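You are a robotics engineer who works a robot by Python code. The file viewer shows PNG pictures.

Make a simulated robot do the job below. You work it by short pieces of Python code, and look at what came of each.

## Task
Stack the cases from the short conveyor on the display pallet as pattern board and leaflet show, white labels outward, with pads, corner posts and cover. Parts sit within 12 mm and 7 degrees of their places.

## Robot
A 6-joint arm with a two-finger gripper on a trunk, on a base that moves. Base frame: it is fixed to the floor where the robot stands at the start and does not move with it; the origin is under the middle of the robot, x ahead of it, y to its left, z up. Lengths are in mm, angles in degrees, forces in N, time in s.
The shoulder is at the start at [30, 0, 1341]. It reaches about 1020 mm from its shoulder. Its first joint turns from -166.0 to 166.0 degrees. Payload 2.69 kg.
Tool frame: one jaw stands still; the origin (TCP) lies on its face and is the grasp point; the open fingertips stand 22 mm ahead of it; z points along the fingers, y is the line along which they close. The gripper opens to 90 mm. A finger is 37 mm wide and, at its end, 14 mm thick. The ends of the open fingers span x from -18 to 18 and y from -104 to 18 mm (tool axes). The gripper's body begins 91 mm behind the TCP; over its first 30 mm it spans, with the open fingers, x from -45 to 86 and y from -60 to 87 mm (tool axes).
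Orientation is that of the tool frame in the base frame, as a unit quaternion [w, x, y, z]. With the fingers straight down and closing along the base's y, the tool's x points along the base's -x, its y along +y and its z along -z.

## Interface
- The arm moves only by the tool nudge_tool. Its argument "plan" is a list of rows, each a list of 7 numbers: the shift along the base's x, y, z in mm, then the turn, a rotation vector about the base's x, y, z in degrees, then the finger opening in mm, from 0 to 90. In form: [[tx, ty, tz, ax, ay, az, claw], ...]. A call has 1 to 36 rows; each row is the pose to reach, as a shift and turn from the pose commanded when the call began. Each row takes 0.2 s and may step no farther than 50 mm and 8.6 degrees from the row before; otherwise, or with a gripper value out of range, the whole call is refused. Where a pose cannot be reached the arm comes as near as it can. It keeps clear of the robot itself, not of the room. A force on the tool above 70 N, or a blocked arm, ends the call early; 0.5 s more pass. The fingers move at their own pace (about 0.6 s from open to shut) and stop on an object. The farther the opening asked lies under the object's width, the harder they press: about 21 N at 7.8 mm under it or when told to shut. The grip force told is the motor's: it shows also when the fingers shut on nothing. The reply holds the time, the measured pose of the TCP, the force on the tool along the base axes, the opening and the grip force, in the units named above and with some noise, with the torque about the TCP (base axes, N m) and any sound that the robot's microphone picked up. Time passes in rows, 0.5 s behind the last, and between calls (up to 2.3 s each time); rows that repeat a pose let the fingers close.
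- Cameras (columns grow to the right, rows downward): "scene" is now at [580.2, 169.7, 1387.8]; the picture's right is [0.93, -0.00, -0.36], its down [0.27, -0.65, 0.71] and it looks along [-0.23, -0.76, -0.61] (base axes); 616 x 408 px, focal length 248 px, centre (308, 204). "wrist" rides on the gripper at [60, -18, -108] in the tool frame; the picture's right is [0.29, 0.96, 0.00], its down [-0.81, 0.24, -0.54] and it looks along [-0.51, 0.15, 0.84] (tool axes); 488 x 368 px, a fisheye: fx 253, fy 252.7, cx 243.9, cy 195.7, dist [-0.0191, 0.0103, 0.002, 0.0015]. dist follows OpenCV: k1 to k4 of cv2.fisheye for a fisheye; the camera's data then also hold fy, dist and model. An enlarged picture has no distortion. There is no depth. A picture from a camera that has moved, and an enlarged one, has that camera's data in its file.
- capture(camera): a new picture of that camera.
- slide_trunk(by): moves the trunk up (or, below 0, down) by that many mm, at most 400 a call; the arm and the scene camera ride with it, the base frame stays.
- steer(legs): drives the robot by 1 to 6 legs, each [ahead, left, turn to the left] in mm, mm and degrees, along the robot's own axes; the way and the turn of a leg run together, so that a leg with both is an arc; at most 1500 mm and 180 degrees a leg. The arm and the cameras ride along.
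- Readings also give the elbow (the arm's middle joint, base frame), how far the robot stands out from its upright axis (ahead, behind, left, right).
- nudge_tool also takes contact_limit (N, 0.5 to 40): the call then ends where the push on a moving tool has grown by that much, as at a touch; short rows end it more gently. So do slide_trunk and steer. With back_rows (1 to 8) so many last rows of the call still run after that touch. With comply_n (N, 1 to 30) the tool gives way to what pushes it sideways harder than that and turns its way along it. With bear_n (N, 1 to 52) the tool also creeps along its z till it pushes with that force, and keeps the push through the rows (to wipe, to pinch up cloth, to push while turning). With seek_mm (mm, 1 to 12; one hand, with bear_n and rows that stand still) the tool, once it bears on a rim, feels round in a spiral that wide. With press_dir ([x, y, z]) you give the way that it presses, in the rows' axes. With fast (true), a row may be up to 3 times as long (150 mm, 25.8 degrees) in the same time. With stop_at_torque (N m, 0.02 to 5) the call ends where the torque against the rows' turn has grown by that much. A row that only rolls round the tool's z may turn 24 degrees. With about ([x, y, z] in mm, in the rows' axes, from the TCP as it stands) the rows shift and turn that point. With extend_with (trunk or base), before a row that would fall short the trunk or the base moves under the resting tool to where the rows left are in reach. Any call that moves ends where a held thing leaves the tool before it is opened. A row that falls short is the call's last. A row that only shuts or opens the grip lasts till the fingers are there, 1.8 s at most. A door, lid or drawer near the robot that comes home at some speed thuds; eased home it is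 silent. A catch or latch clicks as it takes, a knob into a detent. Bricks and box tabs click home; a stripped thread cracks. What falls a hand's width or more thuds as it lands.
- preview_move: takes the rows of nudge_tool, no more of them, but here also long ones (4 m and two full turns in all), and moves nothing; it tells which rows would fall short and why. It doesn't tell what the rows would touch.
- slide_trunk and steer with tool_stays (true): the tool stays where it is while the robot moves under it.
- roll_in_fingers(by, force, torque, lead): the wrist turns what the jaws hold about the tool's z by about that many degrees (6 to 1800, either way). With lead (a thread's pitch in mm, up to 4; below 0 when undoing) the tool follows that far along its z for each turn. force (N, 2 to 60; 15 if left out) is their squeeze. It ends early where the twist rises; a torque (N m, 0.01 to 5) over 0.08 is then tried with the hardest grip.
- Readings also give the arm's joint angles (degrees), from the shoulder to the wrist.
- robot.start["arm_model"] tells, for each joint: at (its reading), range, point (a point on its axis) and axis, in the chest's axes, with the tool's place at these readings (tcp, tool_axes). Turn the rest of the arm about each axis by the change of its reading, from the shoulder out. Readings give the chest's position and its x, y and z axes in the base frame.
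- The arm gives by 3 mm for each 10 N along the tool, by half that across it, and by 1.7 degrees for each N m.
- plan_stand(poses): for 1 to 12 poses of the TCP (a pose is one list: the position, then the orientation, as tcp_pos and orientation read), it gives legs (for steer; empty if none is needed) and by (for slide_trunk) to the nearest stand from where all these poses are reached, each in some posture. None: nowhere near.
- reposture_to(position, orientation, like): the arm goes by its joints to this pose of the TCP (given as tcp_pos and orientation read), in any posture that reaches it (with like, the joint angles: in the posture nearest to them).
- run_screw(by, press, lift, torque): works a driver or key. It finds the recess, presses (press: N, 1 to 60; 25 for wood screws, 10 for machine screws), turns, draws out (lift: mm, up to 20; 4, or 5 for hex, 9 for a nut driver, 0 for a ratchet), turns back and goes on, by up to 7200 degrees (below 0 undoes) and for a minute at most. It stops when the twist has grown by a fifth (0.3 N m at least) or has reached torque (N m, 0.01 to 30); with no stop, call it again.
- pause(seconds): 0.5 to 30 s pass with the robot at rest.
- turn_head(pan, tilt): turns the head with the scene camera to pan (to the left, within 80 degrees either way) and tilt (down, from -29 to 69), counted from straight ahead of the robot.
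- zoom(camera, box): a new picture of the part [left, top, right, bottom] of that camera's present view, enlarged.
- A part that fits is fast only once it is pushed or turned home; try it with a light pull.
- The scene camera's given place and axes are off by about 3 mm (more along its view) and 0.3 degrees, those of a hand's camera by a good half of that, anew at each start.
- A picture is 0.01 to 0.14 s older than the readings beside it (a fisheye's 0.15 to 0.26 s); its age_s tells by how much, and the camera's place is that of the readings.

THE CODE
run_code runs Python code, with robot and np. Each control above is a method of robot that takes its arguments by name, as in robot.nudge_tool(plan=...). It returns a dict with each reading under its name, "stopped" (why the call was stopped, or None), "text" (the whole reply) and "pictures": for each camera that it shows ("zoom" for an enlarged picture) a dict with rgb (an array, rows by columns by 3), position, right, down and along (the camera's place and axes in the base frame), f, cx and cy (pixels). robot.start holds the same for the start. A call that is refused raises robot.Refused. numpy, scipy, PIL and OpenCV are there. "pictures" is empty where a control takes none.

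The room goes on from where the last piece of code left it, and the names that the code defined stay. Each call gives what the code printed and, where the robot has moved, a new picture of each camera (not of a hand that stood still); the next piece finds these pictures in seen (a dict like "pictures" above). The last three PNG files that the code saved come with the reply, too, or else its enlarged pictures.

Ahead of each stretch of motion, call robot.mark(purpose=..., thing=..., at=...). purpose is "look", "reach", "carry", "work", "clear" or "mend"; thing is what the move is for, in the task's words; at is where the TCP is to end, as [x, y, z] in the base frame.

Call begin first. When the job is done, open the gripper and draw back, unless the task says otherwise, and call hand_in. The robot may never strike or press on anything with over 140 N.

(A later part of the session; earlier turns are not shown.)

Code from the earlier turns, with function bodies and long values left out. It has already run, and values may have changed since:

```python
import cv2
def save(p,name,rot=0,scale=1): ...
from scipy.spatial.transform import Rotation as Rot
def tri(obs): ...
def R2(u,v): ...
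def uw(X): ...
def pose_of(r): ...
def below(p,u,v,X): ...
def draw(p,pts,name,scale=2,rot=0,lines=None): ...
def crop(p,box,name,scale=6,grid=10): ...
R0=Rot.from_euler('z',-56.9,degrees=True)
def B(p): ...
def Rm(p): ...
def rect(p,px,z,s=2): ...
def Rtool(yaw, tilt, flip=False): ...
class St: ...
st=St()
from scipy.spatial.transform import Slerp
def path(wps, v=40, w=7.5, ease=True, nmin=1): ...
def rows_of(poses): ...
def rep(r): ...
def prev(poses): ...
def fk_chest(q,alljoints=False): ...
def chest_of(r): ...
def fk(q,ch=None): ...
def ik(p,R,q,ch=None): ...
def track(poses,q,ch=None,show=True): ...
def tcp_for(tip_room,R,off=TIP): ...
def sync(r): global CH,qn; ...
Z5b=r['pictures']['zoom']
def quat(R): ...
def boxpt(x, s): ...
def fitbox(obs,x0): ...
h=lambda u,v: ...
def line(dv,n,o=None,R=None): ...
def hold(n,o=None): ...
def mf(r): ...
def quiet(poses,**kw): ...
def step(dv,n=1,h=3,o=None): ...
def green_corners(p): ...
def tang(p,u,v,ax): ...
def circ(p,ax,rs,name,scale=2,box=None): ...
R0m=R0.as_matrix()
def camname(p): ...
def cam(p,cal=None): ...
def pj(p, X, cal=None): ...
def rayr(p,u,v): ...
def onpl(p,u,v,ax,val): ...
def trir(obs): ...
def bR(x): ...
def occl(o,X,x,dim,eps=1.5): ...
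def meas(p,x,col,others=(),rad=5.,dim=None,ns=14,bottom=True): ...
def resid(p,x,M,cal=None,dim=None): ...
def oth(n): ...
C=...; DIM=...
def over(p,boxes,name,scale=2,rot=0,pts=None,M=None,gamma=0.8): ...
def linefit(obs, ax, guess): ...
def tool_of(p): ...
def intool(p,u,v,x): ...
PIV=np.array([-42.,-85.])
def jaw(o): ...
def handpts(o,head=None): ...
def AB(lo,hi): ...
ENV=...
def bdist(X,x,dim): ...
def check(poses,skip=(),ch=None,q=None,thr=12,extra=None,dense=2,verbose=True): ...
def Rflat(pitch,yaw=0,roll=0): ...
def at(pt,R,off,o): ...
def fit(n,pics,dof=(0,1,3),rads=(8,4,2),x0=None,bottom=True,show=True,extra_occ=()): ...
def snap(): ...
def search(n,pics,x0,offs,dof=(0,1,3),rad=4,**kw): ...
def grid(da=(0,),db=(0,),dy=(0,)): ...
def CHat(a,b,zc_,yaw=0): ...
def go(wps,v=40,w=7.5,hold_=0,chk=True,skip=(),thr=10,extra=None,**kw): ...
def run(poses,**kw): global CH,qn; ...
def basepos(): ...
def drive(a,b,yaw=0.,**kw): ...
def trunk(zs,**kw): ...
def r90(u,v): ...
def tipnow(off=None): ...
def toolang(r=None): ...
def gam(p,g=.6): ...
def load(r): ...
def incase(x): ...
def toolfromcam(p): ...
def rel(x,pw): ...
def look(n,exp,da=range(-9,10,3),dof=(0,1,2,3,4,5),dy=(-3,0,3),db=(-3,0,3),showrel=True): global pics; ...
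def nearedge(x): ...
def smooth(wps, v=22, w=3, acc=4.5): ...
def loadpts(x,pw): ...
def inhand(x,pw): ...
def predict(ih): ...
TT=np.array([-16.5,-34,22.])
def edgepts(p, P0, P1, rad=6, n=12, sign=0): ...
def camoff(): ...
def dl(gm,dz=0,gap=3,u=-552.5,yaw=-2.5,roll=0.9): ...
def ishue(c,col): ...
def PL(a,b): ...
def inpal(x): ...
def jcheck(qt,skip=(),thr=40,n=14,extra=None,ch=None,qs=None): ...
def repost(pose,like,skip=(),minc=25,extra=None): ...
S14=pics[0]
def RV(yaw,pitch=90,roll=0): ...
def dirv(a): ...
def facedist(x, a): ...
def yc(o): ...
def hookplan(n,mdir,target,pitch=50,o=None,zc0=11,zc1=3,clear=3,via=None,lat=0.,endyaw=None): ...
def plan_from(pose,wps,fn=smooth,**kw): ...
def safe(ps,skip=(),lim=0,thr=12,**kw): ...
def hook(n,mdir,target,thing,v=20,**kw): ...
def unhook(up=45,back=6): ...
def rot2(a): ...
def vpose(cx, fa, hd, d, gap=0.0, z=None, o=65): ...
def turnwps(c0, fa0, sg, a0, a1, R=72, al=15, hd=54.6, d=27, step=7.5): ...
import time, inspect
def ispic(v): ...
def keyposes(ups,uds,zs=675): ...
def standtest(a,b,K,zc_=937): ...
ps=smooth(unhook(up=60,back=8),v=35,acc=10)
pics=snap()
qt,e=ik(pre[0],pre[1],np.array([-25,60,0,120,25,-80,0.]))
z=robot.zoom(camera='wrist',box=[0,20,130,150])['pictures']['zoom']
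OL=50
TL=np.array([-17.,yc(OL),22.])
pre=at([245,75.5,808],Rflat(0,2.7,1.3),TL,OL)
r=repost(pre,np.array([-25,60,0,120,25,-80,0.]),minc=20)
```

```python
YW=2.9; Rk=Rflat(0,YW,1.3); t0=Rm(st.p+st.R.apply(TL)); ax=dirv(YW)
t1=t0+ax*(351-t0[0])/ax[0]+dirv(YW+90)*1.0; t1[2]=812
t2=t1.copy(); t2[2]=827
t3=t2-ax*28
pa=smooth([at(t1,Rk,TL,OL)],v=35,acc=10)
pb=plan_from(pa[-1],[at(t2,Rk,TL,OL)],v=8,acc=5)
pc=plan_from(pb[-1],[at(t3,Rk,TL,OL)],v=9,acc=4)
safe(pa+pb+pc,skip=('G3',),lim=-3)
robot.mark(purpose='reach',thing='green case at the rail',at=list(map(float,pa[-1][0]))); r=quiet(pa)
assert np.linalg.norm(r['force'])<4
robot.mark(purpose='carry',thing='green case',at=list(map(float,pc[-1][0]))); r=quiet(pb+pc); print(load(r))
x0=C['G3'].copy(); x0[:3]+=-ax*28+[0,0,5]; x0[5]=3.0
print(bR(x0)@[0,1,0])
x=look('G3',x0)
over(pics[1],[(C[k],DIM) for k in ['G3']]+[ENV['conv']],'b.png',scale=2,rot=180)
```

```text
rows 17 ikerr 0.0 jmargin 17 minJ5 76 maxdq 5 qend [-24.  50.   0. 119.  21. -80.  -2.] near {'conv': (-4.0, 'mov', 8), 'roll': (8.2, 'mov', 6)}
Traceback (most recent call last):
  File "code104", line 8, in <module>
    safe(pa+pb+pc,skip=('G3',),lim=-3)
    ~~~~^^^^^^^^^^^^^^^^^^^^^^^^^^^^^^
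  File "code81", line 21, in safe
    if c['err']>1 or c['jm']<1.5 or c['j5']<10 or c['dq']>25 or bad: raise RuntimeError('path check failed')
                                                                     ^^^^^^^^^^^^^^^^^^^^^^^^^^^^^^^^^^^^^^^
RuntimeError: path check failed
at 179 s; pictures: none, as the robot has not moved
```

```python
src=inspect.getsource(handpts).replace('[(113,3),(107,7),','[(107.3,3),(102,8),').replace('[(22,13),(10,16)','[(24,10),(10,16)')
exec(src)
safe(pa+pb+pc,skip=('G3',),lim=-3)
robot.mark(purpose='reach',thing='green case at the rail',at=list(map(float,pa[-1][0]))); r=quiet(pa)
assert np.linalg.norm(r['force'])<4
robot.mark(purpose='carry',thing='green case',at=list(map(float,pc[-1][0]))); r=quiet(pb+pc); print(load(r))
x0=C['G3'].copy(); x0[:3]+=-ax*28+[0,0,5]; x0[5]=-3.0
print(bR(x0)@[0,1,0])
x=look('G3',x0)
over(pics[1],[(C[k],DIM) for k in ['G3']]+[ENV['conv']],'b.png',scale=2,rot=180)
```

```text
rows 17 ikerr 0.0 jmargin 17 minJ5 76 maxdq 5 qend [-24.  50.   0. 119.  21. -80.  -2.] near {'conv': (1.7, 'mov', 6)}
tcp [328.7 106.3 795.5] cmd [327.7 105.8 795.6] F [0.6 0.9 0.1] T [39. 23. 30.] o 50.0 g 0.0 
tcp [299.2 103.7 807.5] cmd [299.7 104.4 810.6] F [ 0.2  0.3 -6.4] T [249.  52.  70.] o 50.0 g 0.1 
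Fz -6.4 y -39 z 8
[ 1.   0.1 -0.1]
G3 [353.7  76.8 881.6 -85.6  -1.5  -3. ] n [12, 14] med 0.22 inl 0.97
  near edge at mov [-23.5 -29.7] at fix [-19.1 -31.5] centre [-75.  -26.8  54.5] tool(cam) [297.7 102.6 807.4]
at 183 s; pictures: scene, wrist, b.png
```

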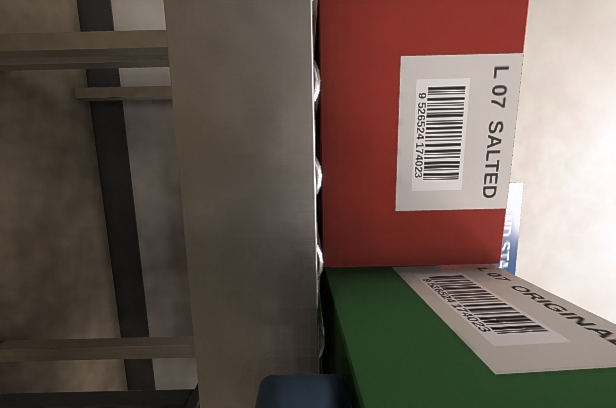

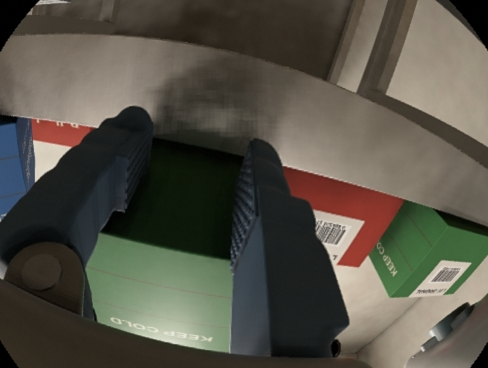

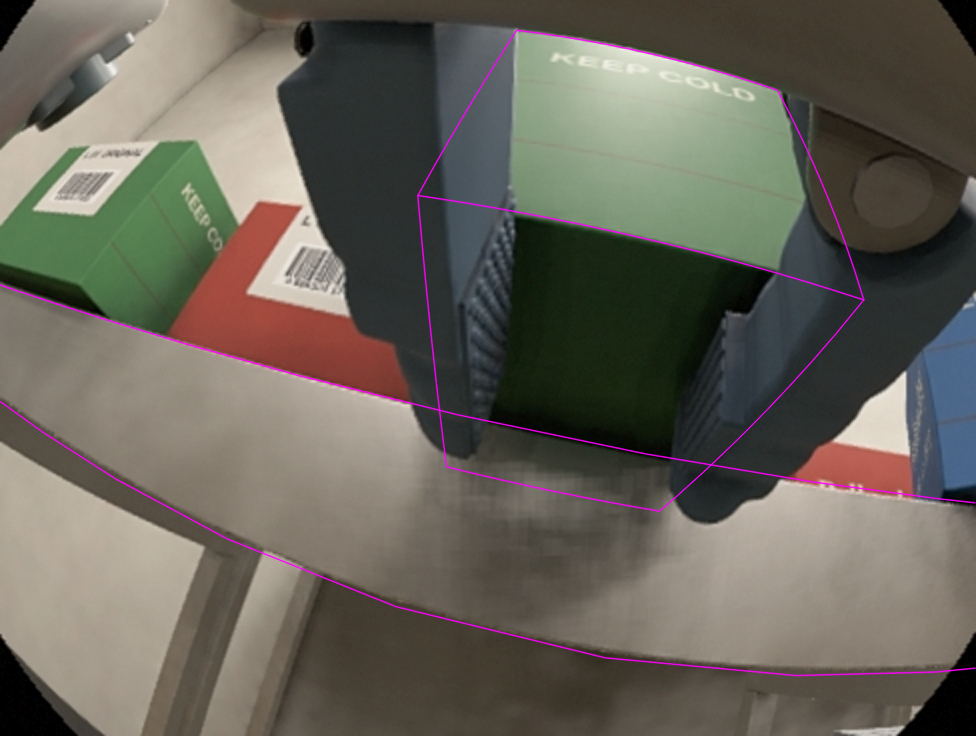

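```python
def edge_z(xe=-20.,ys=(-38,-8),z0=-30,rad=25,p=None):
    # near bottom edge of the load between the fingers, from the wrist picture: tool z for an assumed tool x
    p=p or pics[1]; Tr,Rr=tool_of(p); im=cv2.GaussianBlur(p['rgb'].astype(np.float32),(0,0),0.7).sum(2); out=[]
    from scipy.ndimage import map_coordinates
    for y in ys:
        zs=np.arange(z0-rad,z0+rad,0.25); q=pj(p,np.c_[np.full_like(zs,xe),np.full_like(zs,y),zs]@Rr.T+Tr)
        v=map_coordinates(im,[q[:,1],q[:,0]],order=1); g=-np.gradient(v); out.append(float(zs[g.argmax()]))
    return out
print(edge_z())
t4=t3-ax*11
pc=smooth([at(t4,Rk,TL,OL)],v=4,acc=2)
r=quiet(pc+[pc[-1]]*0); print(load(r))
pics=snap(); print(edge_z())
```

```text
[-32.0, -30.25]
tcp [290.4 104.6 809.3] cmd [288.8 103.8 810.6] F [ 2.   1.  -6.5] T [304.  64.  70.] o 50.0 g 0.1 
Fz -6.5 y -47 z 10
[-30.5, -28.25]
at 184 s; pictures: scene, wrist
```

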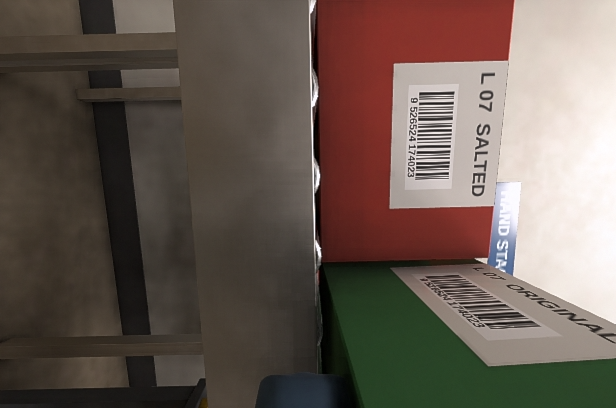

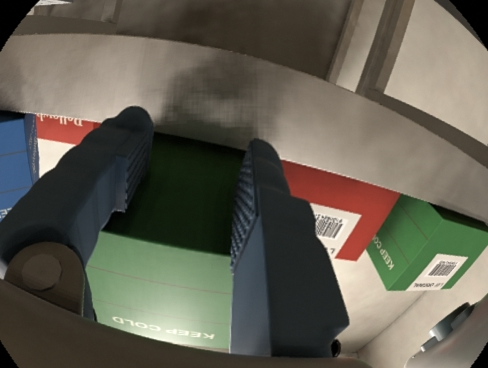

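```python
def rock(gc,gt,zn,s1,u0,yaw,roll,o,P1=(371.,820.5),xn=-17.5,dw=0.):
    # tool pose that holds the near edge of a case rocking back by gc on the roller ends / rail edge
    g=np.radians(gc)
    if gc<=13.5: N=np.array(P1)-s1*np.array([np.cos(g),np.sin(g)])
    else: N=np.array(P1)-14.5*np.array([np.cos(np.radians(13.5)),np.sin(np.radians(13.5))])-(s1-14.5)*np.array([np.cos(g),np.sin(g)])
    N[0]+=dw
    return at([N[0],u0+(N[0]-(P1[0]-s1))*np.tan(np.radians(yaw)),N[1]],Rflat(-gt,yaw,roll),np.array([xn,yc(o),zn]),o)
Nn=Rm(st.p+st.R.apply([-17.5,yc(OL),-29.5])); print(Nn)
s1=371-Nn[0]; u0=Nn[1]
f=lambda gc,gt,zn,**k: rock(gc,gt,zn,s1,u0,YW,2.0,OL,**k)
pa=smooth([f(0,0,-29.5),f(6,2,-29.5)],v=7,w=2,acc=4)
pb=plan_from(pa[-1],[f(10,6,-50)],v=7,w=2,acc=4)
safe(pa+pb,skip=('G3',),lim=-3)
r=quiet(pa+pb); print(load(r))
pics=snap(); print(edge_z(xe=-17.5,z0=-45))
x0=np.array([347,76.5,876,-85.6,0,10.]); print(bR(x0)@[0,1,0])
x=look('G3',x0,da=range(-12,13,3))
over(pics[1],[(C[k],DIM) for k in ['G3']]+[ENV['conv']],'b.png',scale=2,rot=180)
```

```text
[260.6  77.3 827.5]
rows 10 ikerr 0.0 jmargin 26 minJ5 81 maxdq 2 qend [-23.  56.   0. 115.  20. -88.  -1.] near {}
tcp [313.3 105.2 789.5] cmd [312.4 105.2 790. ] F [-1.6  0.1 -4.6] T [ -70. -217.    0.] o 50.0 g 0.0 
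Fz -4.6 y 15 z -47
[-50.0, -46.0]
[1.  0.1 0.2]
G3 [360.9  77.5 874.9 -86.7   2.   10.1] n [10, 22] med 0.03 inl 1.0
  near edge at mov [-19.  -18.5] at fix [-19.3 -18.7] centre [-82.3 -24.3  60. ] tool(cam) [309.4 101.9 787. ]
at 186 s; pictures: scene, wrist, b.png
```

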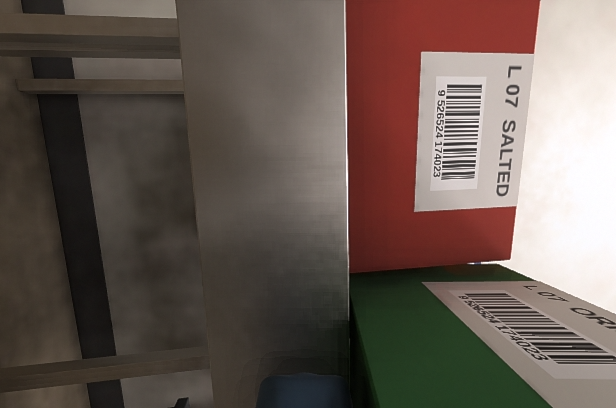

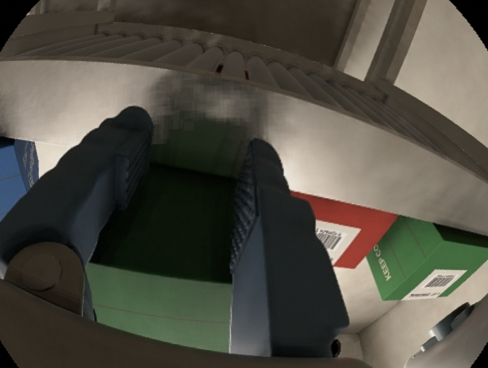

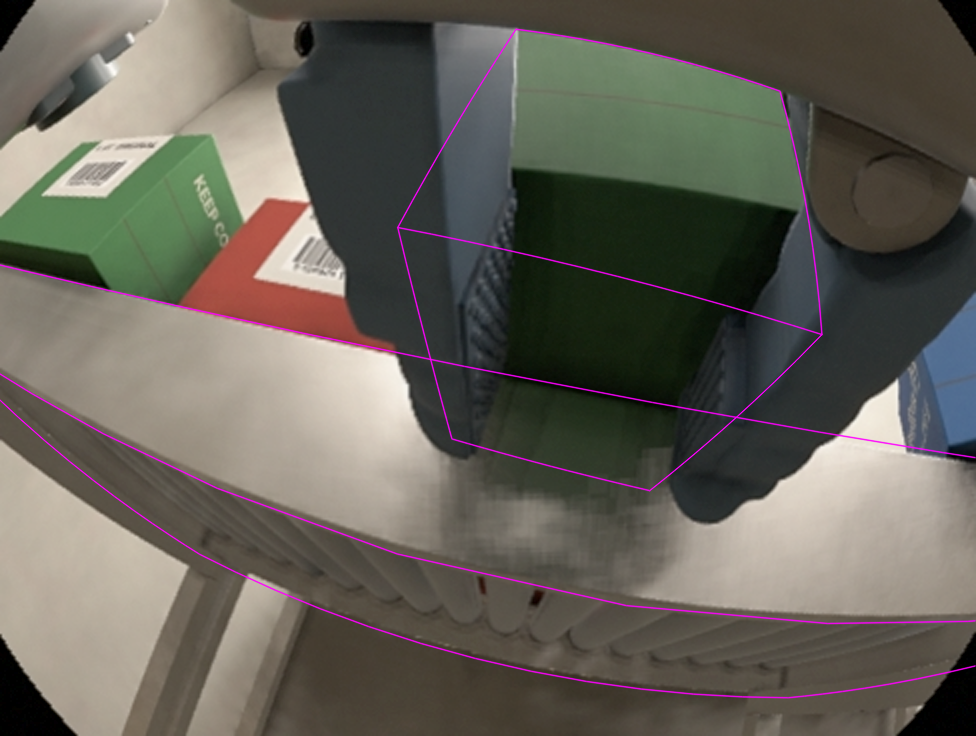

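```python
def onface(p,u,v,x,ax,s):
    o,d=rayr(p,u,v); R=bR(x); ol=(o-x[:3])@R; dl_=d@R; t=(s*DIM[ax]/2-ol[ax])/dl_[ax]; return ol+dl_*t
sc=pics[0]
sv=C['R1'].copy(); xr=fit('R1',[sc],dof=(0,1,2),rads=(6,3,2)); C['R1']=sv
crop(sc,[370,0,560,230],'a.png',scale=5,grid=20)
crop(sc,[330,240,616,408],'b.png',scale=4,grid=20)
```

```text
R1 [437.2 216.1 876.    2.3   0.    0. ] n [5] med 0.11 inl 1.0
at 186 s; pictures: a.png, b.png
```

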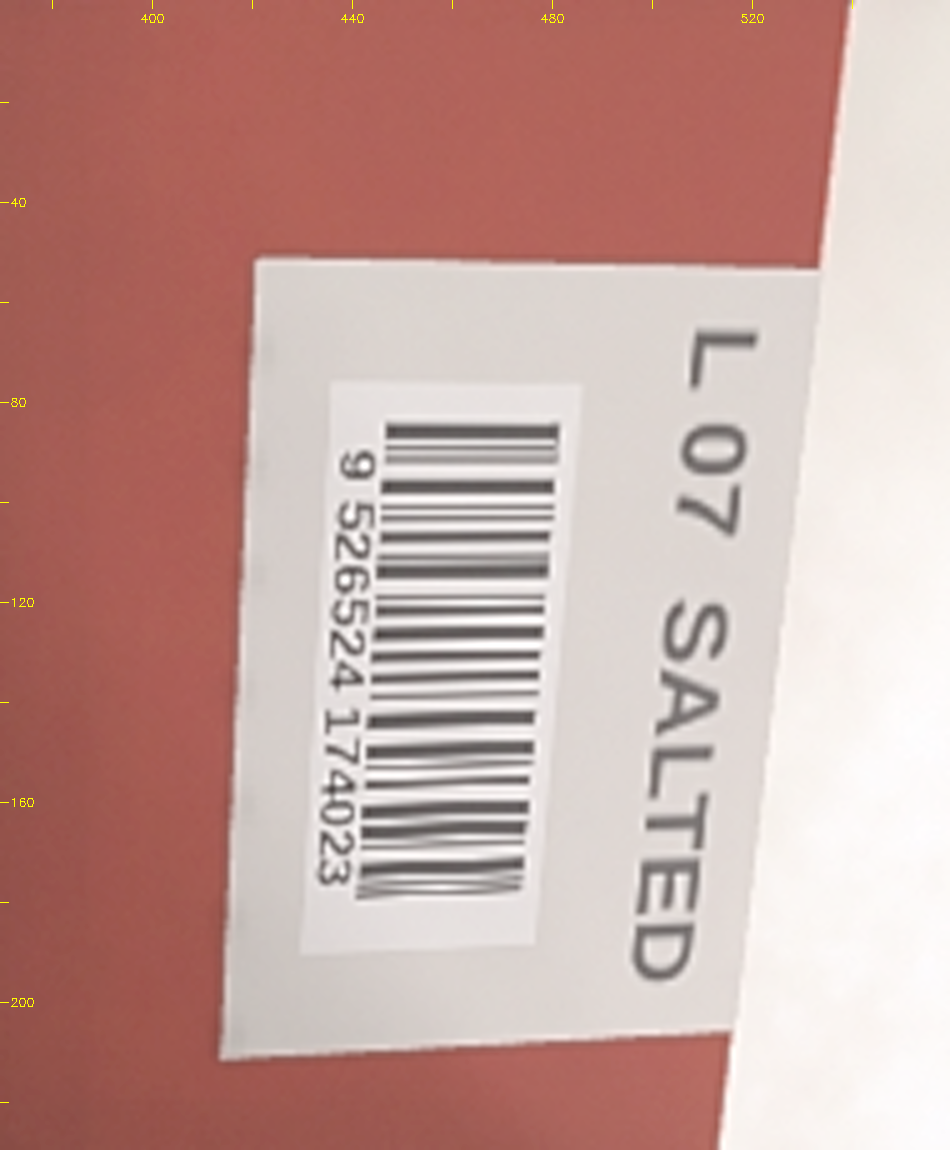

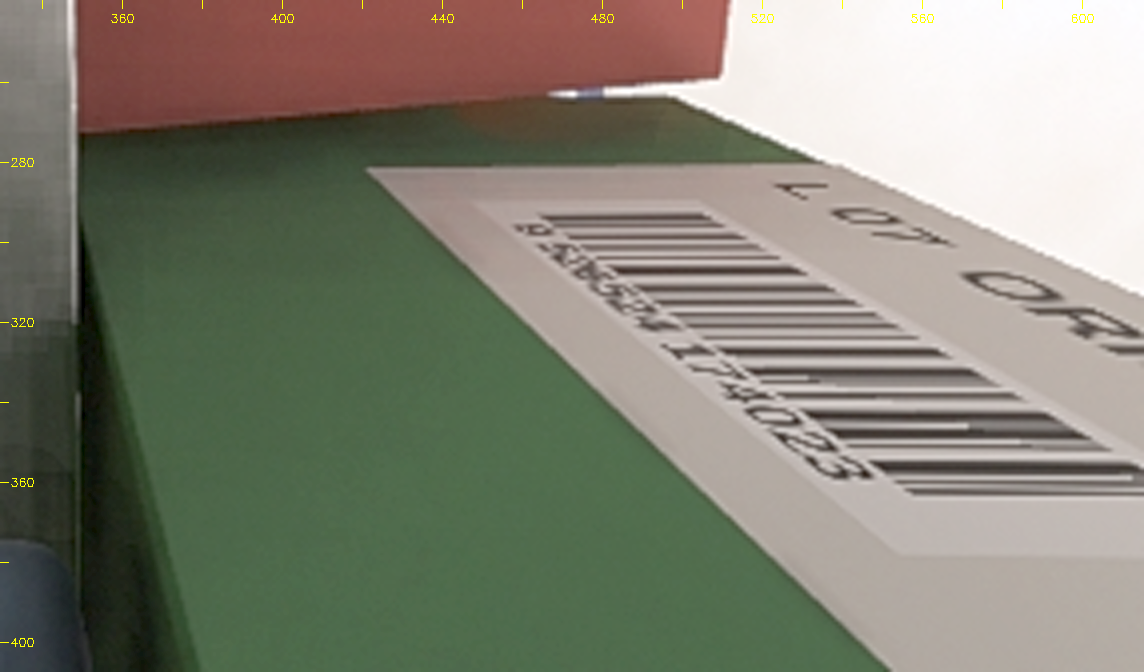

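```python
for uv in [(420.5,51),(413.3,211),(533,53),(515.5,205.5)]: print(onface(sc,*uv,xr,0,-1))
print(onface(sc,513,258.5,xr,0,-1))
from scipy.ndimage import gaussian_filter, map_coordinates
LW,LB=45.3,-11.0   # label half width, lower edge height about the centre
def hmask(p,o=None):
    if 'hm' in p: return p['hm']
    H,W=p['rgb'].shape[:2]; m=np.zeros((H,W),np.uint8)
    if camname(p)=='wrist' and p.get('model')=='fisheye':
        cv2.fillPoly(m,[np.array([(0,272),(60,302),(130,328),(230,345),(370,352),(405,345),(425,312),(465,286),(488,286),(488,368),(0,368)],np.int32)],1)
        cv2.fillPoly(m,[np.array([(246,136),(266,136),(282,155),(294,192),(316,197),(322,238),(353,325),(345,357),(227,357),(227,240),(233,170)],np.int32)],1)
        o=st.r['opening'] if o is None else o; d=jaw(o); n=np.array([d[1],-d[0]]); Tr,Rr=tool_of(p); P=[]
        for s,t in [(109,5),(103,10),(92,12),(75,13),(55,15),(30,17),(0,20)]:
            P.append([[x,*(PIV+d*s+n*t*k)] for x in(-18,18) for k in(-1,1)])
        for a,b in zip(P[:-1],P[1:]):
            q=pj(p,np.array(a+b)@Rr.T+Tr); cv2.fillConvexPoly(m,cv2.convexHull(q.astype(np.int32)),1)
    elif p['f']<260 and camname(p)=='scene':
        cv2.fillPoly(m,[np.array([(254,408),(256,372),(300,364),(348,370),(358,408)],np.int32)],1)
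    p['hm']=m; return m
_meas=meas if '_meas' not in globals() else _meas
def measlab(p,x,col,others,rad,ns):
    o,_=cam(p); R=bR(x); ol=(o-x[:3])@R; H,Wd_=p['rgb'].shape[:2]; out=[]; v=-ol[0]-DIM[0]/2
    if v<0.08*np.linalg.norm(ol): return out
    a=np.linspace(.08,.92,ns); hz=DIM[2]/2; f=-DIM[0]/2
    for P,e,inw in [(np.c_[np.full(ns,f),-LW+2*LW*a,np.full(ns,LB)],1,[0,0,1])]+[(np.c_[np.full(ns,f),np.full(ns,s*LW),LB+(hz-LB)*a],2,[0,-s,0]) for s in(-1,1)]:
        X=P@R.T+x[:3]; q=pj(p,X); t=pj(p,X+R[:,e])-q; t/=np.linalg.norm(t,axis=1)[:,None]; n=np.c_[-t[:,1],t[:,0]]
        dq=((pj(p,X+R@np.array(inw,float))-q)*n).sum(1); n*=np.sign(dq)[:,None]; ok=np.isfinite(q).all(1)&np.isfinite(n).all(1)
        for xo,do in others: ok&=~occl(o,X,xo,do)
        for i in np.where(ok)[0]:
            ppm=p['f']/np.linalg.norm(X[i]-o); r=int(np.clip(rad*ppm,2,45)); k=np.arange(-r-3,r+4)
            G=q[i]+k[:,None,None]*n[i]+np.array([-1.5,0,1.5])[None,:,None]*t[i]
            if G[...,0].min()<1 or G[...,1].min()<1 or G[...,0].max()>Wd_-2 or G[...,1].max()>H-2: continue
            pr=np.stack([map_coordinates(p['sm'][...,c],[G[...,1],G[...,0]],order=1).mean(1) for c in range(3)],1)
            g=np.linalg.norm(pr[2:]-pr[:-2],axis=1)[2:-2]; kk=k[3:-3]; hu=ishue(pr**2/255,col); br=pr.min(1)
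            sc_=g*(hu[:-6]&(br[6:]>br[:-6]+10))*np.exp(-0.5*(kk/r)**2); j=np.argmax(sc_)
            if sc_[j]<6 or j==0 or j==len(g)-1 or g[j]<g[j-1] or g[j]<g[j+1]: continue
            den=g[j-1]-2*g[j]+g[j+1]; off_=kk[j]+(0.5*(g[j-1]-g[j+1])/den if den<0 else 0)
            out.append((*(P[i]/(DIM/2)),*(q[i]+off_*n[i]),*n[i],ppm))
    return out
def meas(p,x,col,others=(),rad=5.,dim=None,ns=14,bottom=True):
    M=_meas(p,x,col,others,rad,dim,ns,bottom)
    if dim is None: M=np.vstack([M,np.array(measlab(p,x,col,others,rad,max(4,ns*2//3))).reshape(-1,8)])
    if len(M): M=M[hmask(p)[np.round(M[:,4]).astype(int),np.round(M[:,3]).astype(int)]==0]
    return M
x0=np.array([342,76.5,872,-90,0,10.])
x=search('G3',pics,x0,grid(range(-9,10,3),(-4,0,4),(-6,-3,0,3)),dof=(0,1,2,3,4,5))
def showrel(x):
    Q=rel(x,pics[1]); near=Q[:4][np.argsort(Q[:4,2])[:2]]; near=near[np.argsort(near[:,1])]
    e=lambda y:near[0]+(near[1]-near[0])*(y-near[0,1])/(near[1,1]-near[0,1]); ym=2*yc(st.o)-7
    print('  near edge at mov',e(ym)[[0,2]],'at fix',e(7)[[0,2]],'centre',Q[4],'camoff',camoff())
showrel(x)
def ovm(ns,rot=True,extra=()):
    over(pics[0],[(C[k],DIM) for k in ns]+list(extra),'a.png',scale=1.5,rot=90 if rot else 0); over(pics[1],[(C[k],DIM) for k in ns]+list(extra),'b.png',scale=1.5,rot=180 if rot else 0)
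ovm(['G3','R1'])
im=pics[1]['rgb'].copy(); im[hmask(pics[1])>0,0]=160; save(im,'c.png')
```

```text
[-54.5  47.2 -11.4]
[-54.5 -42.9 -11.7]
[-54.5  47.4  58.2]
[-54.5 -42.9  57.8]
[-54.5 -79.1  60.4]
G3 [333.9  73.3 875.4 -94.5  -1.3  10.7] n [25, 4] med 0.2 inl 1.0
  near edge at mov [-24.4 -49. ] at fix [-19.9 -40.9] centre [-86.1 -27.   33. ] camoff [2.9 3.4 3. ]
at 186 s; pictures: a.png, b.png, c.png
```

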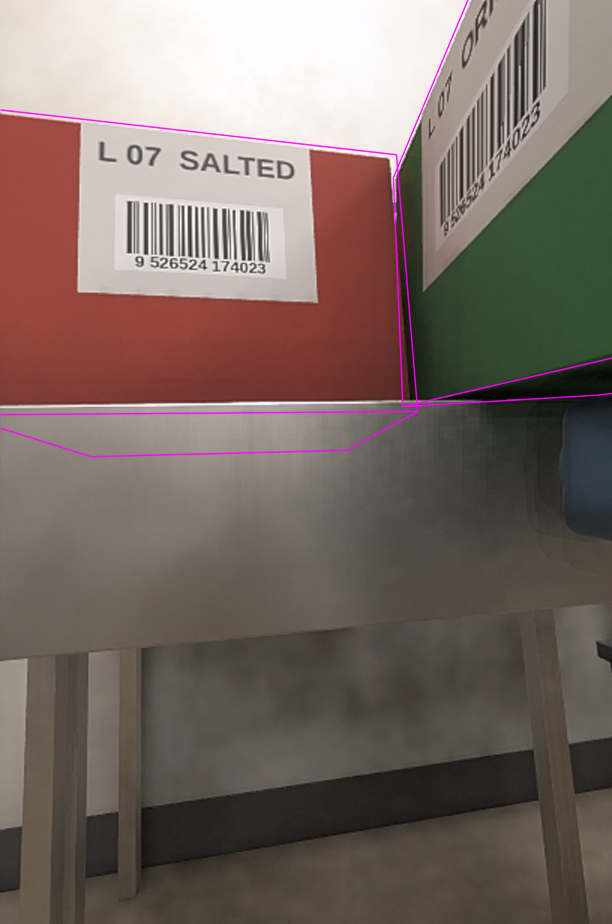

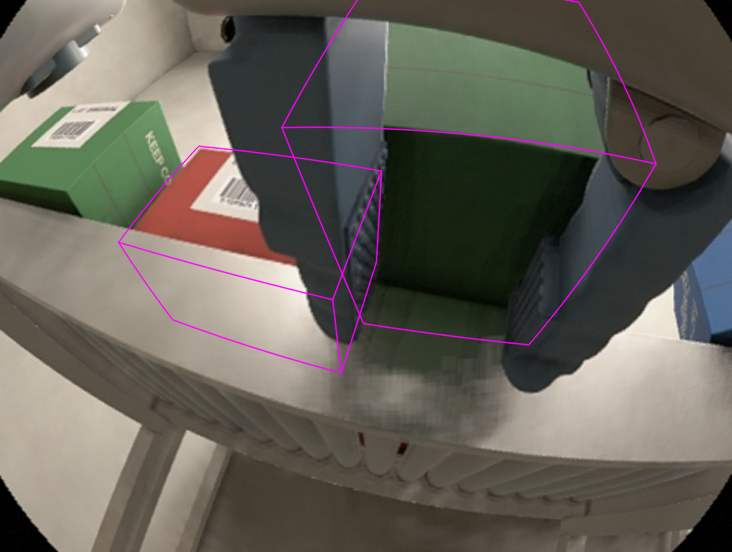

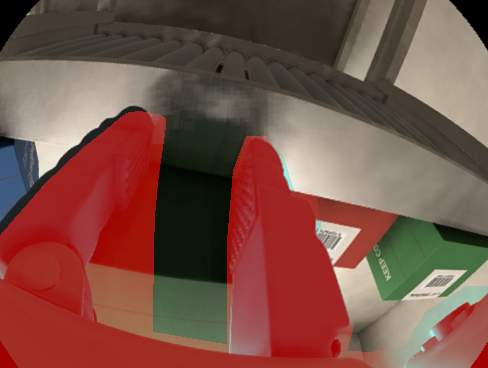

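```python
src=inspect.getsource(hmask).replace("[(109,5),(103,10),(92,12),(75,13),(55,15),(30,17),(0,20)]","[(109,5),(103,10),(92,12),(75,13),(55,14),(45,14)]").replace("        o=st.r['opening']","        cv2.fillPoly(m,[np.array([(0,235),(60,225),(88,255),(100,322),(0,300)],np.int32)],1)\n        o=st.r['opening']")
exec(src)
def about(pose,pt,rv,d=(0,0,0)):
    # turn a pose about a room point by a room rotation vector (deg), then shift
    Q=Rot.from_rotvec(np.radians(B(rv))); c=B(pt); return (c+Q.apply(pose[0]-c)+B(d),Q*pose[1],pose[2])
def ptof(pose,off_): return Rm(pose[0]+pose[1].apply(off_))
cur=(st.p,st.R,st.o)
w1=about(cur,ptof(cur,[-20,7,-41]),[0,0,-4],dirv(-4.5-31)*10.5+[0,0,1.0])
w2=about(w1,[357,0,817],[0,-5.5,0],[-1,0,0]); w3=about(w1,[357,0,817],[0,-11,0],[-2,0,0])
w3=about(w3,ptof(w3,[-20,7,-50]),[0,-3,0])
pa=smooth([w1],v=5,w=2,acc=3); pb=plan_from(pa[-1],[w2,w3],v=9,w=3,acc=4)
safe(pa+pb,skip=('G3',),lim=-3)
r=quiet(pa+pb); print(load(r),toolang())
pics=snap(); x=search('G3',pics,np.array([322,73,868,-94.5,0,21.7]),grid(range(-9,10,3),(-4,0,4),(-3,0,3)),dof=(0,1,2,3,4,5)); showrel(x); ovm(['G3'])
```

```text
rows 12 ikerr 0.0 jmargin 13 minJ5 87 maxdq 3 qend [ -23.   65.    0.  106.   23. -102.   -1.] near {'conv': (0.7, 'fix', 11)}
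tcp [323.8  97.7 785.2] cmd [324.3  96.1 787.3] F [-0.6  0.  -4.9] T [-114. -248.  -20.] o 50.0 g 0.0 
Fz -4.9 y 23 z -51 [ -1.1 -20.4   2. ]
G3 [320.1  72.9 868.7 -94.6   0.4  21.1] n [29, 7] med 0.11 inl 1.0
  near edge at mov [-22.9 -55.8] at fix [-19.5 -51.9] centre [-80.1 -19.7  28.1] camoff [2.3 0.6 2.8]
at 189 s; pictures: scene, wrist, a.png, b.png
```

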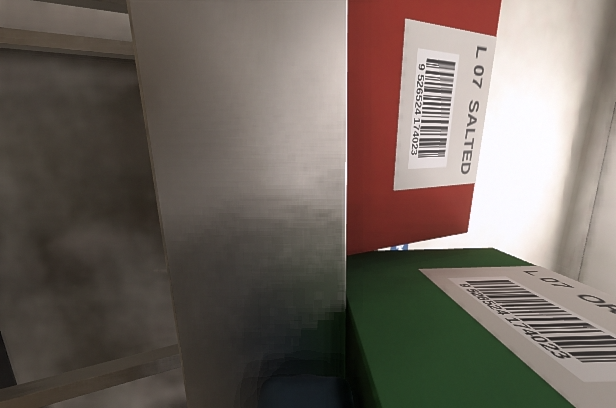

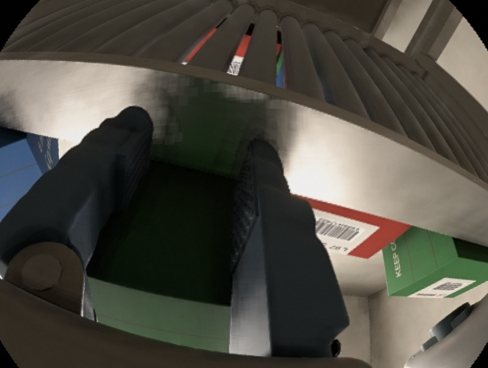

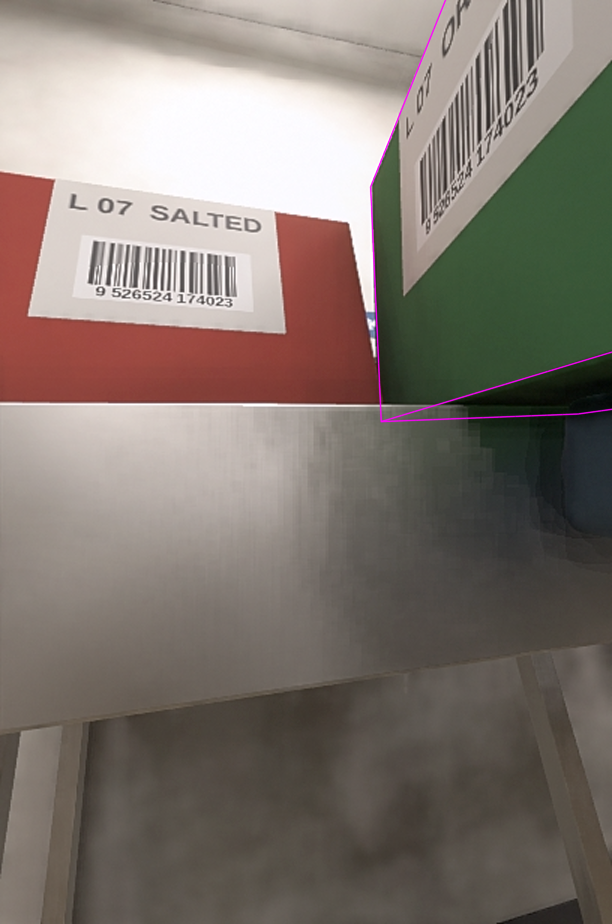

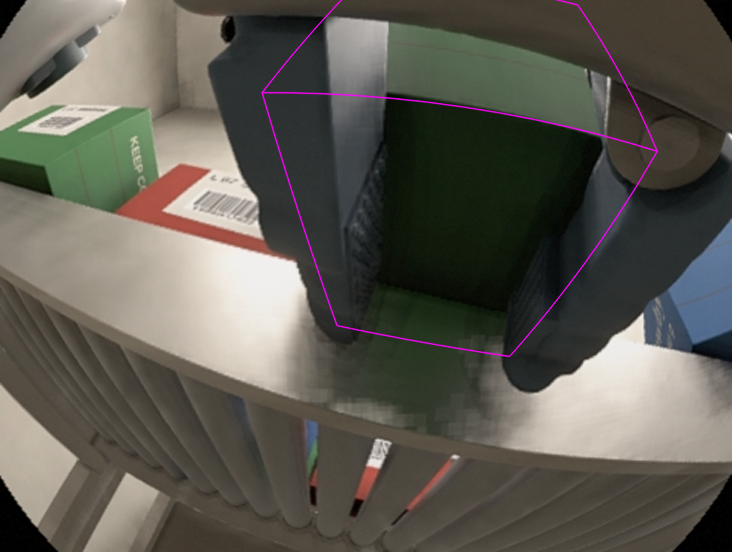

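```python
cur=(st.p,st.R,st.o)
w1=about(cur,ptof(cur,[-19.5,7,-52]),[0,-6.5,0],[-2,0,0]); w2=(w1[0]+B([-7,0,16]),w1[1],OL)
pa=smooth([w1,w2],v=6,w=2,acc=3)
safe(pa,skip=('G3',),lim=-3)
r=quiet(pa+[pa[-1]]*2); print(load(r),toolang())
pics=snap(); x=search('G3',pics,C['G3']+[-9,0,16,0,0,1],grid(range(-6,7,3),(-3,0,3),(-3,0,3)),dof=(0,1,2,3,4,5)); showrel(x); ovm(['G3']); print(edge_z(z0=-55))
```

```text
rows 9 ikerr 0.0 jmargin 7 minJ5 102 maxdq 2 qend [ -23.   66.    0.  105.   22. -108.   -1.] near {'conv': (0.6, 'fix', 0)}
tcp [313.6  95.6 807.8] cmd [315.1  96.1 809.6] F [ -0.3   0.2 -10.7] T [ 217. -106.  -30.] o 50.0 g 0.1 
Fz -10.7 y -20 z -10 [ -1.2 -26.6   2.2]
G3 [303.5  72.6 885.9 -93.9   0.8  23.4] n [37, 10] med 0.22 inl 1.0
  near edge at mov [-24.  -57.7] at fix [-20.6 -54.7] centre [-75.3 -17.9  29.7] camoff [4.1 2.3 3.5]
[-58.75, -56.75]
at 191 s; pictures: scene, wrist, a.png, b.png
```

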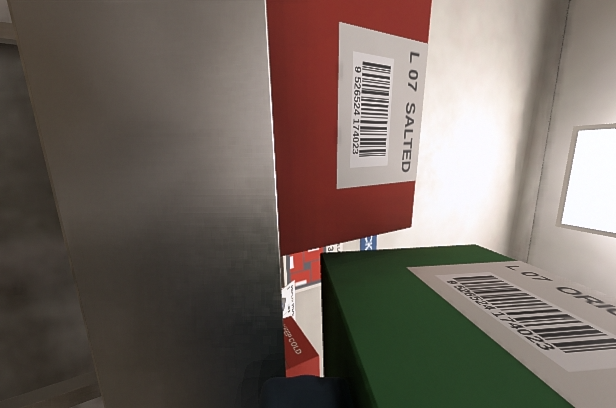

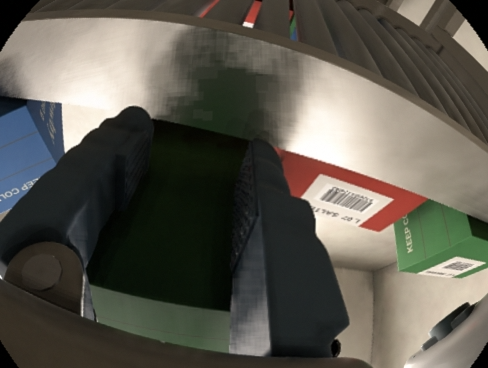

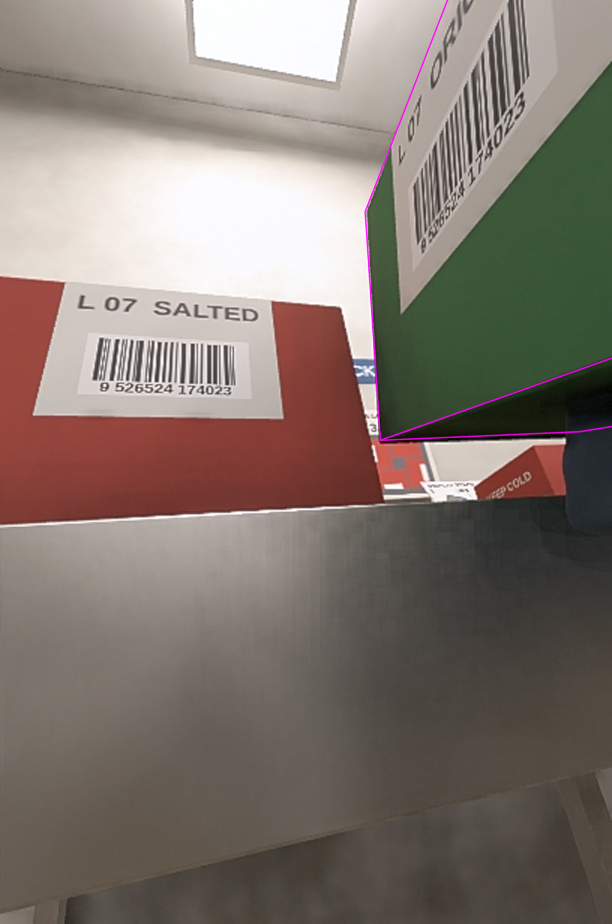

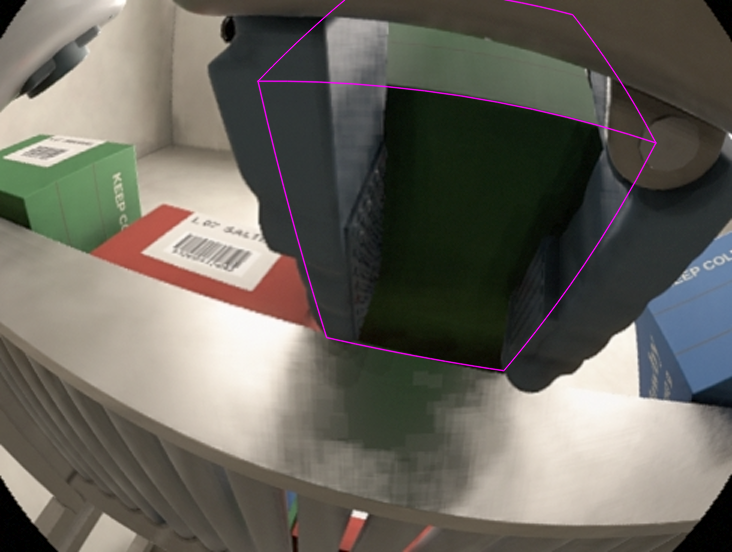

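```python
IH=inhand(C['G3'],pics[1]); LP=loadpts(C['G3'],pics[1]); OFF=np.array([2.5,2.0,3.0])
def caseR(n,yaw,tilt):   # room rotation of a case with this yaw, leaning back by tilt (about the room's u turned by its small yaw)
    y0=(yaw+45)%90-45
    return (Rot.from_euler('z',y0,degrees=True)*Rot.from_euler('y',-tilt,degrees=True)*Rot.from_euler('z',yaw-y0,degrees=True)).as_matrix()
def deliver(n,yaw,tilt,u,PW_,PZ_,gap=3.,dz=0.,ih=None,o=None):
    ih=ih or IH; o=o or st.o; Rc=caseR(n,yaw,tilt); Rt=Rc@ih[1].T
    tips=np.array([[x_,7,24.5-3] for x_ in(-15.4,15.4)]+[[x_,7,24.5] for x_ in(-11,11)]+[[x_,2*yc(o)-7,(PIV+jaw(o)*107.3)[1]-k] for x_,k in((-18,2),(18,2),(-14,0),(14,0))])
    Tw=PW_-gap-(tips@Rt.T)[:,0].max(); c=Rt@ih[0]; Tu=u-c[1]; nz=Rc[:,2]
    # bottom plane through the layer's edge
    Tz=PZ_+dz-c[2]+(DIM[2]/2-nz[0]*(Tw+c[0]-PW_))/nz[2]
    return (B(np.array([Tw,Tu,Tz])+OFF),Rot.from_matrix(R0m@Rt),o)
UL=-412.5
d0=deliver('G3',-89.4,21.3,UL,391,675,gap=12,dz=22)
print(Rm(d0[0]),(R0.inv()*d0[1]).as_matrix().round(2))
p0=Rm(st.p); Rc_=d0[1]; Rmid=Slerp([0,1],Rot.concatenate([st.R,Rc_]))(.6)
wp=[(B(p0+[-14,-3,50]),Rmid,OL),(B([292,60,950]),Rc_,OL),(B([290,-30,985]),Rc_,OL),(B([295,-250,985]),Rc_,OL),(B([310,-370,940]),Rc_,OL),(B([330,Rm(d0[0])[1],820]),Rc_,OL),d0]
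pa=smooth(wp,v=32,w=2,acc=5)
check(pa,skip=('G3',),extra=LP,thr=30)
```

```text
[ 352.1 -390.   665. ] [[ 0.4 -0.1  0.9]
 [ 0.1  1.   0.1]
 [-0.9  0.   0.4]]
rows 34 ikerr 0.0 jmargin 7 minJ5 95 maxdq 5 qend [ 33.  90.   0.  69. -34. -97.  15.] near {'conv': (9.6, 'fix', 0), 'pallet': (7.1, 'mov', 33), 'roll': (21.8, 'fix', 0), 'R1': (6.6, 'load', 3), 'B1': (21.6, 'mov', 12)}
at 191 s; pictures: none, as the robot has not moved
```

```python
robot.mark(purpose='carry',thing='green case',at=list(map(float,pa[-1][0])))
r=quiet(pa); print(load(r),toolang())
pics=snap(); x=search('G3',pics,predict(IH),grid(range(-9,10,3),(-3,0,3),(-3,0,3)),dof=(0,1,2,3,4,5)); showrel(x); ovm(['G3','G2'],extra=[ENV['pallet']]); print(edge_z(z0=-55))
```

```text
tcp [ 351.5 -391.5  661.6] cmd [ 352.1 -390.   665. ] F [ -0.3   0.9 -10.1] T [259. -61.  10.] o 49.9 g 0.7 
Fz -10.1 y -26 z -6 [  3.6 -24.8   2. ]
G3 [ 346.6 -414.7  740.2  -89.5    1.5   20.8] n [50, 6] med 0.13 inl 1.0
  near edge at mov [-24.6 -58.4] at fix [-22.1 -54.6] centre [-75.5 -19.4  30. ] camoff [2.7 2.  5.1]
[-59.75, -57.25]
at 199 s; pictures: scene, wrist, a.png, b.png
```

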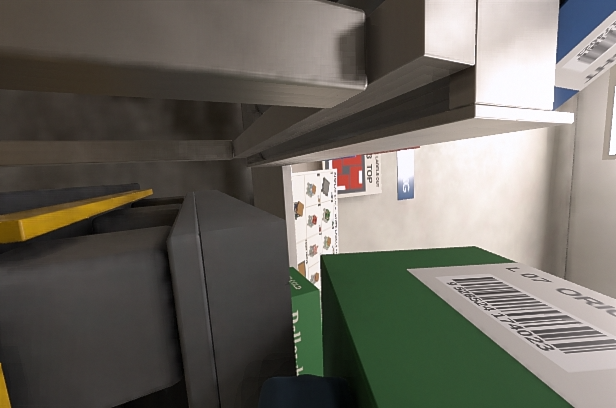

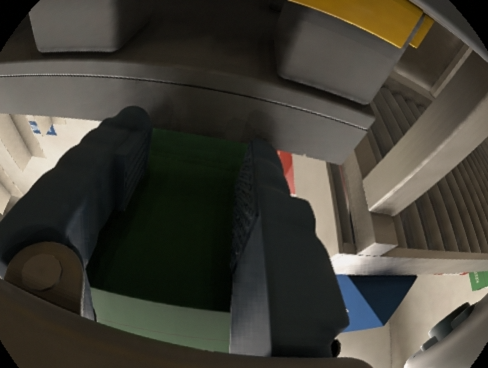

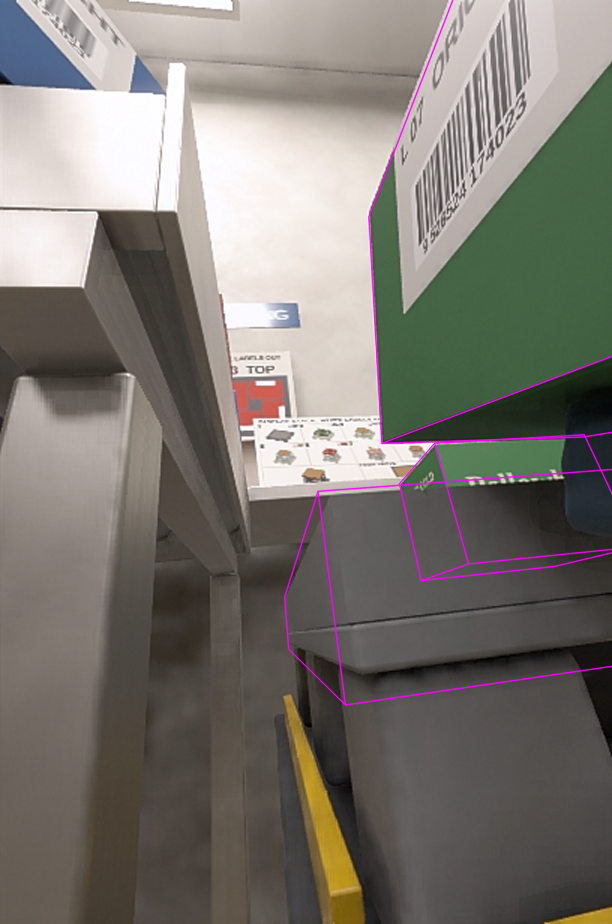

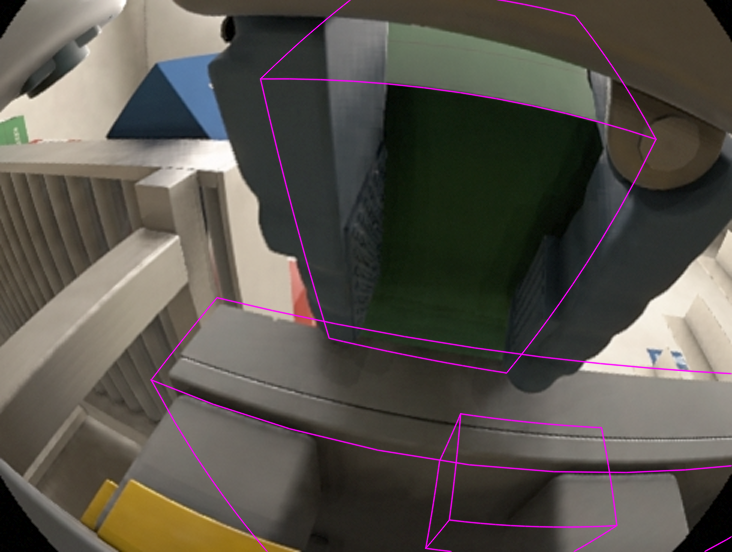

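```python
crop(pics[0],[250,190,330,290],'a.png',scale=6,grid=10); crop(pics[1],[280,130,390,190],'b.png',scale=7,grid=10)
```

```text
at 199 s; pictures: a.png, b.png
```

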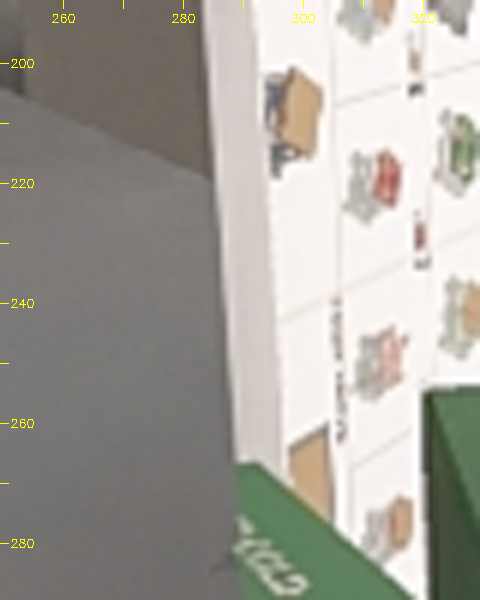

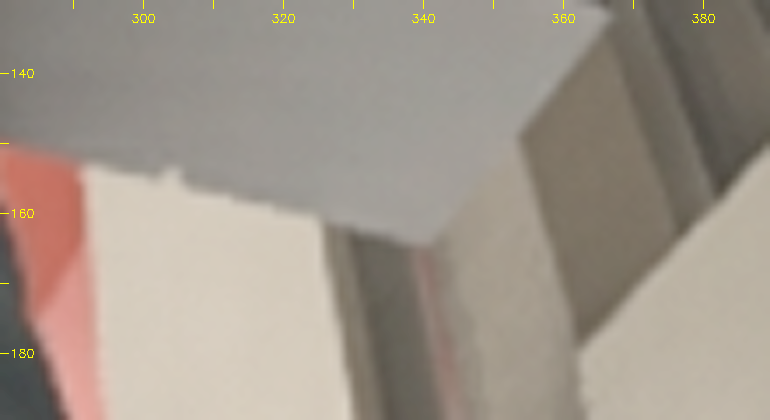

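```python
print(trir([(pics[0],284.3,219.3),(pics[1],341,164.7)]))
def front_edge(w0,z0,ua,ub,rad=6):
    obs=edgepts(pics[0],[w0,ua,z0],[w0,ub,z0],rad,16)+edgepts(pics[1],[w0,ua,z0],[w0,ub,z0],rad,16)
    obs=[o for o in obs if hmask(o[0])[int(o[2]),int(o[1])]==0]
    for _ in range(3):
        s,e=linefit(obs,1,None); obs=[o for o,k in zip(obs,e) if abs(k)<max(.6,2*np.median(np.abs(e)))]
    print('edge',s,[sum(o[0] is p for o in obs) for p in pics],np.abs(e).mean().round(2)); return s
front_edge(393,673,-325,-480)
print(onpl(pics[0],284.3,219.3,2,673.5),onpl(pics[1],341,164.7,2,673.5))
```

```text
(array([ 391.5, -319.2,  672.8]), [array([-1.1, -0.6]), array([-0.6,  0.5])])
edge [394.6 674.7] [6, 8] 0.22
[ 392.  -319.6  673.5] [ 392.9 -318.   673.5]
at 199 s; pictures: none, as the robot has not moved
```

```python
IH=inhand(C['G3'],pics[1]); OFF=np.array([2.7,2.0,4.0]); PW1,PZ1=392.7,673.7
wp=[deliver('G3',-89.4,g,UL,PW1,PZ1,gap=gp,dz=dz) for g,gp,dz in [(21,4,6),(19,3,-1.5),(13,3,-3),(7,3,-3),(0,3,-3)]]
print([Rm(w[0]).round(1) for w in wp])
pa=smooth(wp,v=8,w=2.5,acc=3)
safe(pa,skip=('G3',),lim=-4)
robot.mark(purpose='carry',thing='green case',at=list(map(float,pa[-1][0])))
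r=quiet(pa+[pa[-1]]); print(load(r),toolang())
pics=snap(); x=search('G3',pics,np.array([388,-413,732,-89.4,0,1.]),grid(range(-9,10,3),(-3,0,3),(-3,0,3)),dof=(0,1,2,3,4,5)); showrel(x); ovm(['G3','G2'],extra=[ENV['pallet']]); print(edge_z(z0=-55))
```

```text
[array([ 361.7, -389.9,  651.1]), array([ 362.9, -389.9,  645.6]), array([ 363.6, -390. ,  648.5]), array([ 364.6, -390.1,  652.4]), array([ 366.2, -390.2,  656.3])]
rows 14 ikerr 0.0 jmargin 18 minJ5 78 maxdq 2 qend [ 34.  79.   0.  81. -39. -78.  15.] near {'pallet': (-3.7, 'mov', 4)}
tcp [ 364.1 -392.   654.6] cmd [ 366.2 -390.2  656.3] F [-1.3 -0.7 -3.4] T [ -84. -148.  -10.] o 49.8 g 0.1 
Fz -3.4 y 25 z -43 [ 4.1 -4.1  1.9]
G3 [ 374.4 -412.1  731.8  -91.8   -0.4    3.6] n [33, 2] med 0.12 inl 1.0
  near edge at mov [-22.1 -71.9] at fix [-18.9 -65.5] centre [-77.3 -16.5  15.2] camoff [2.6 3.3 2.1]
[-70.75, -67.5]
at 202 s; pictures: scene, wrist, a.png, b.png
```

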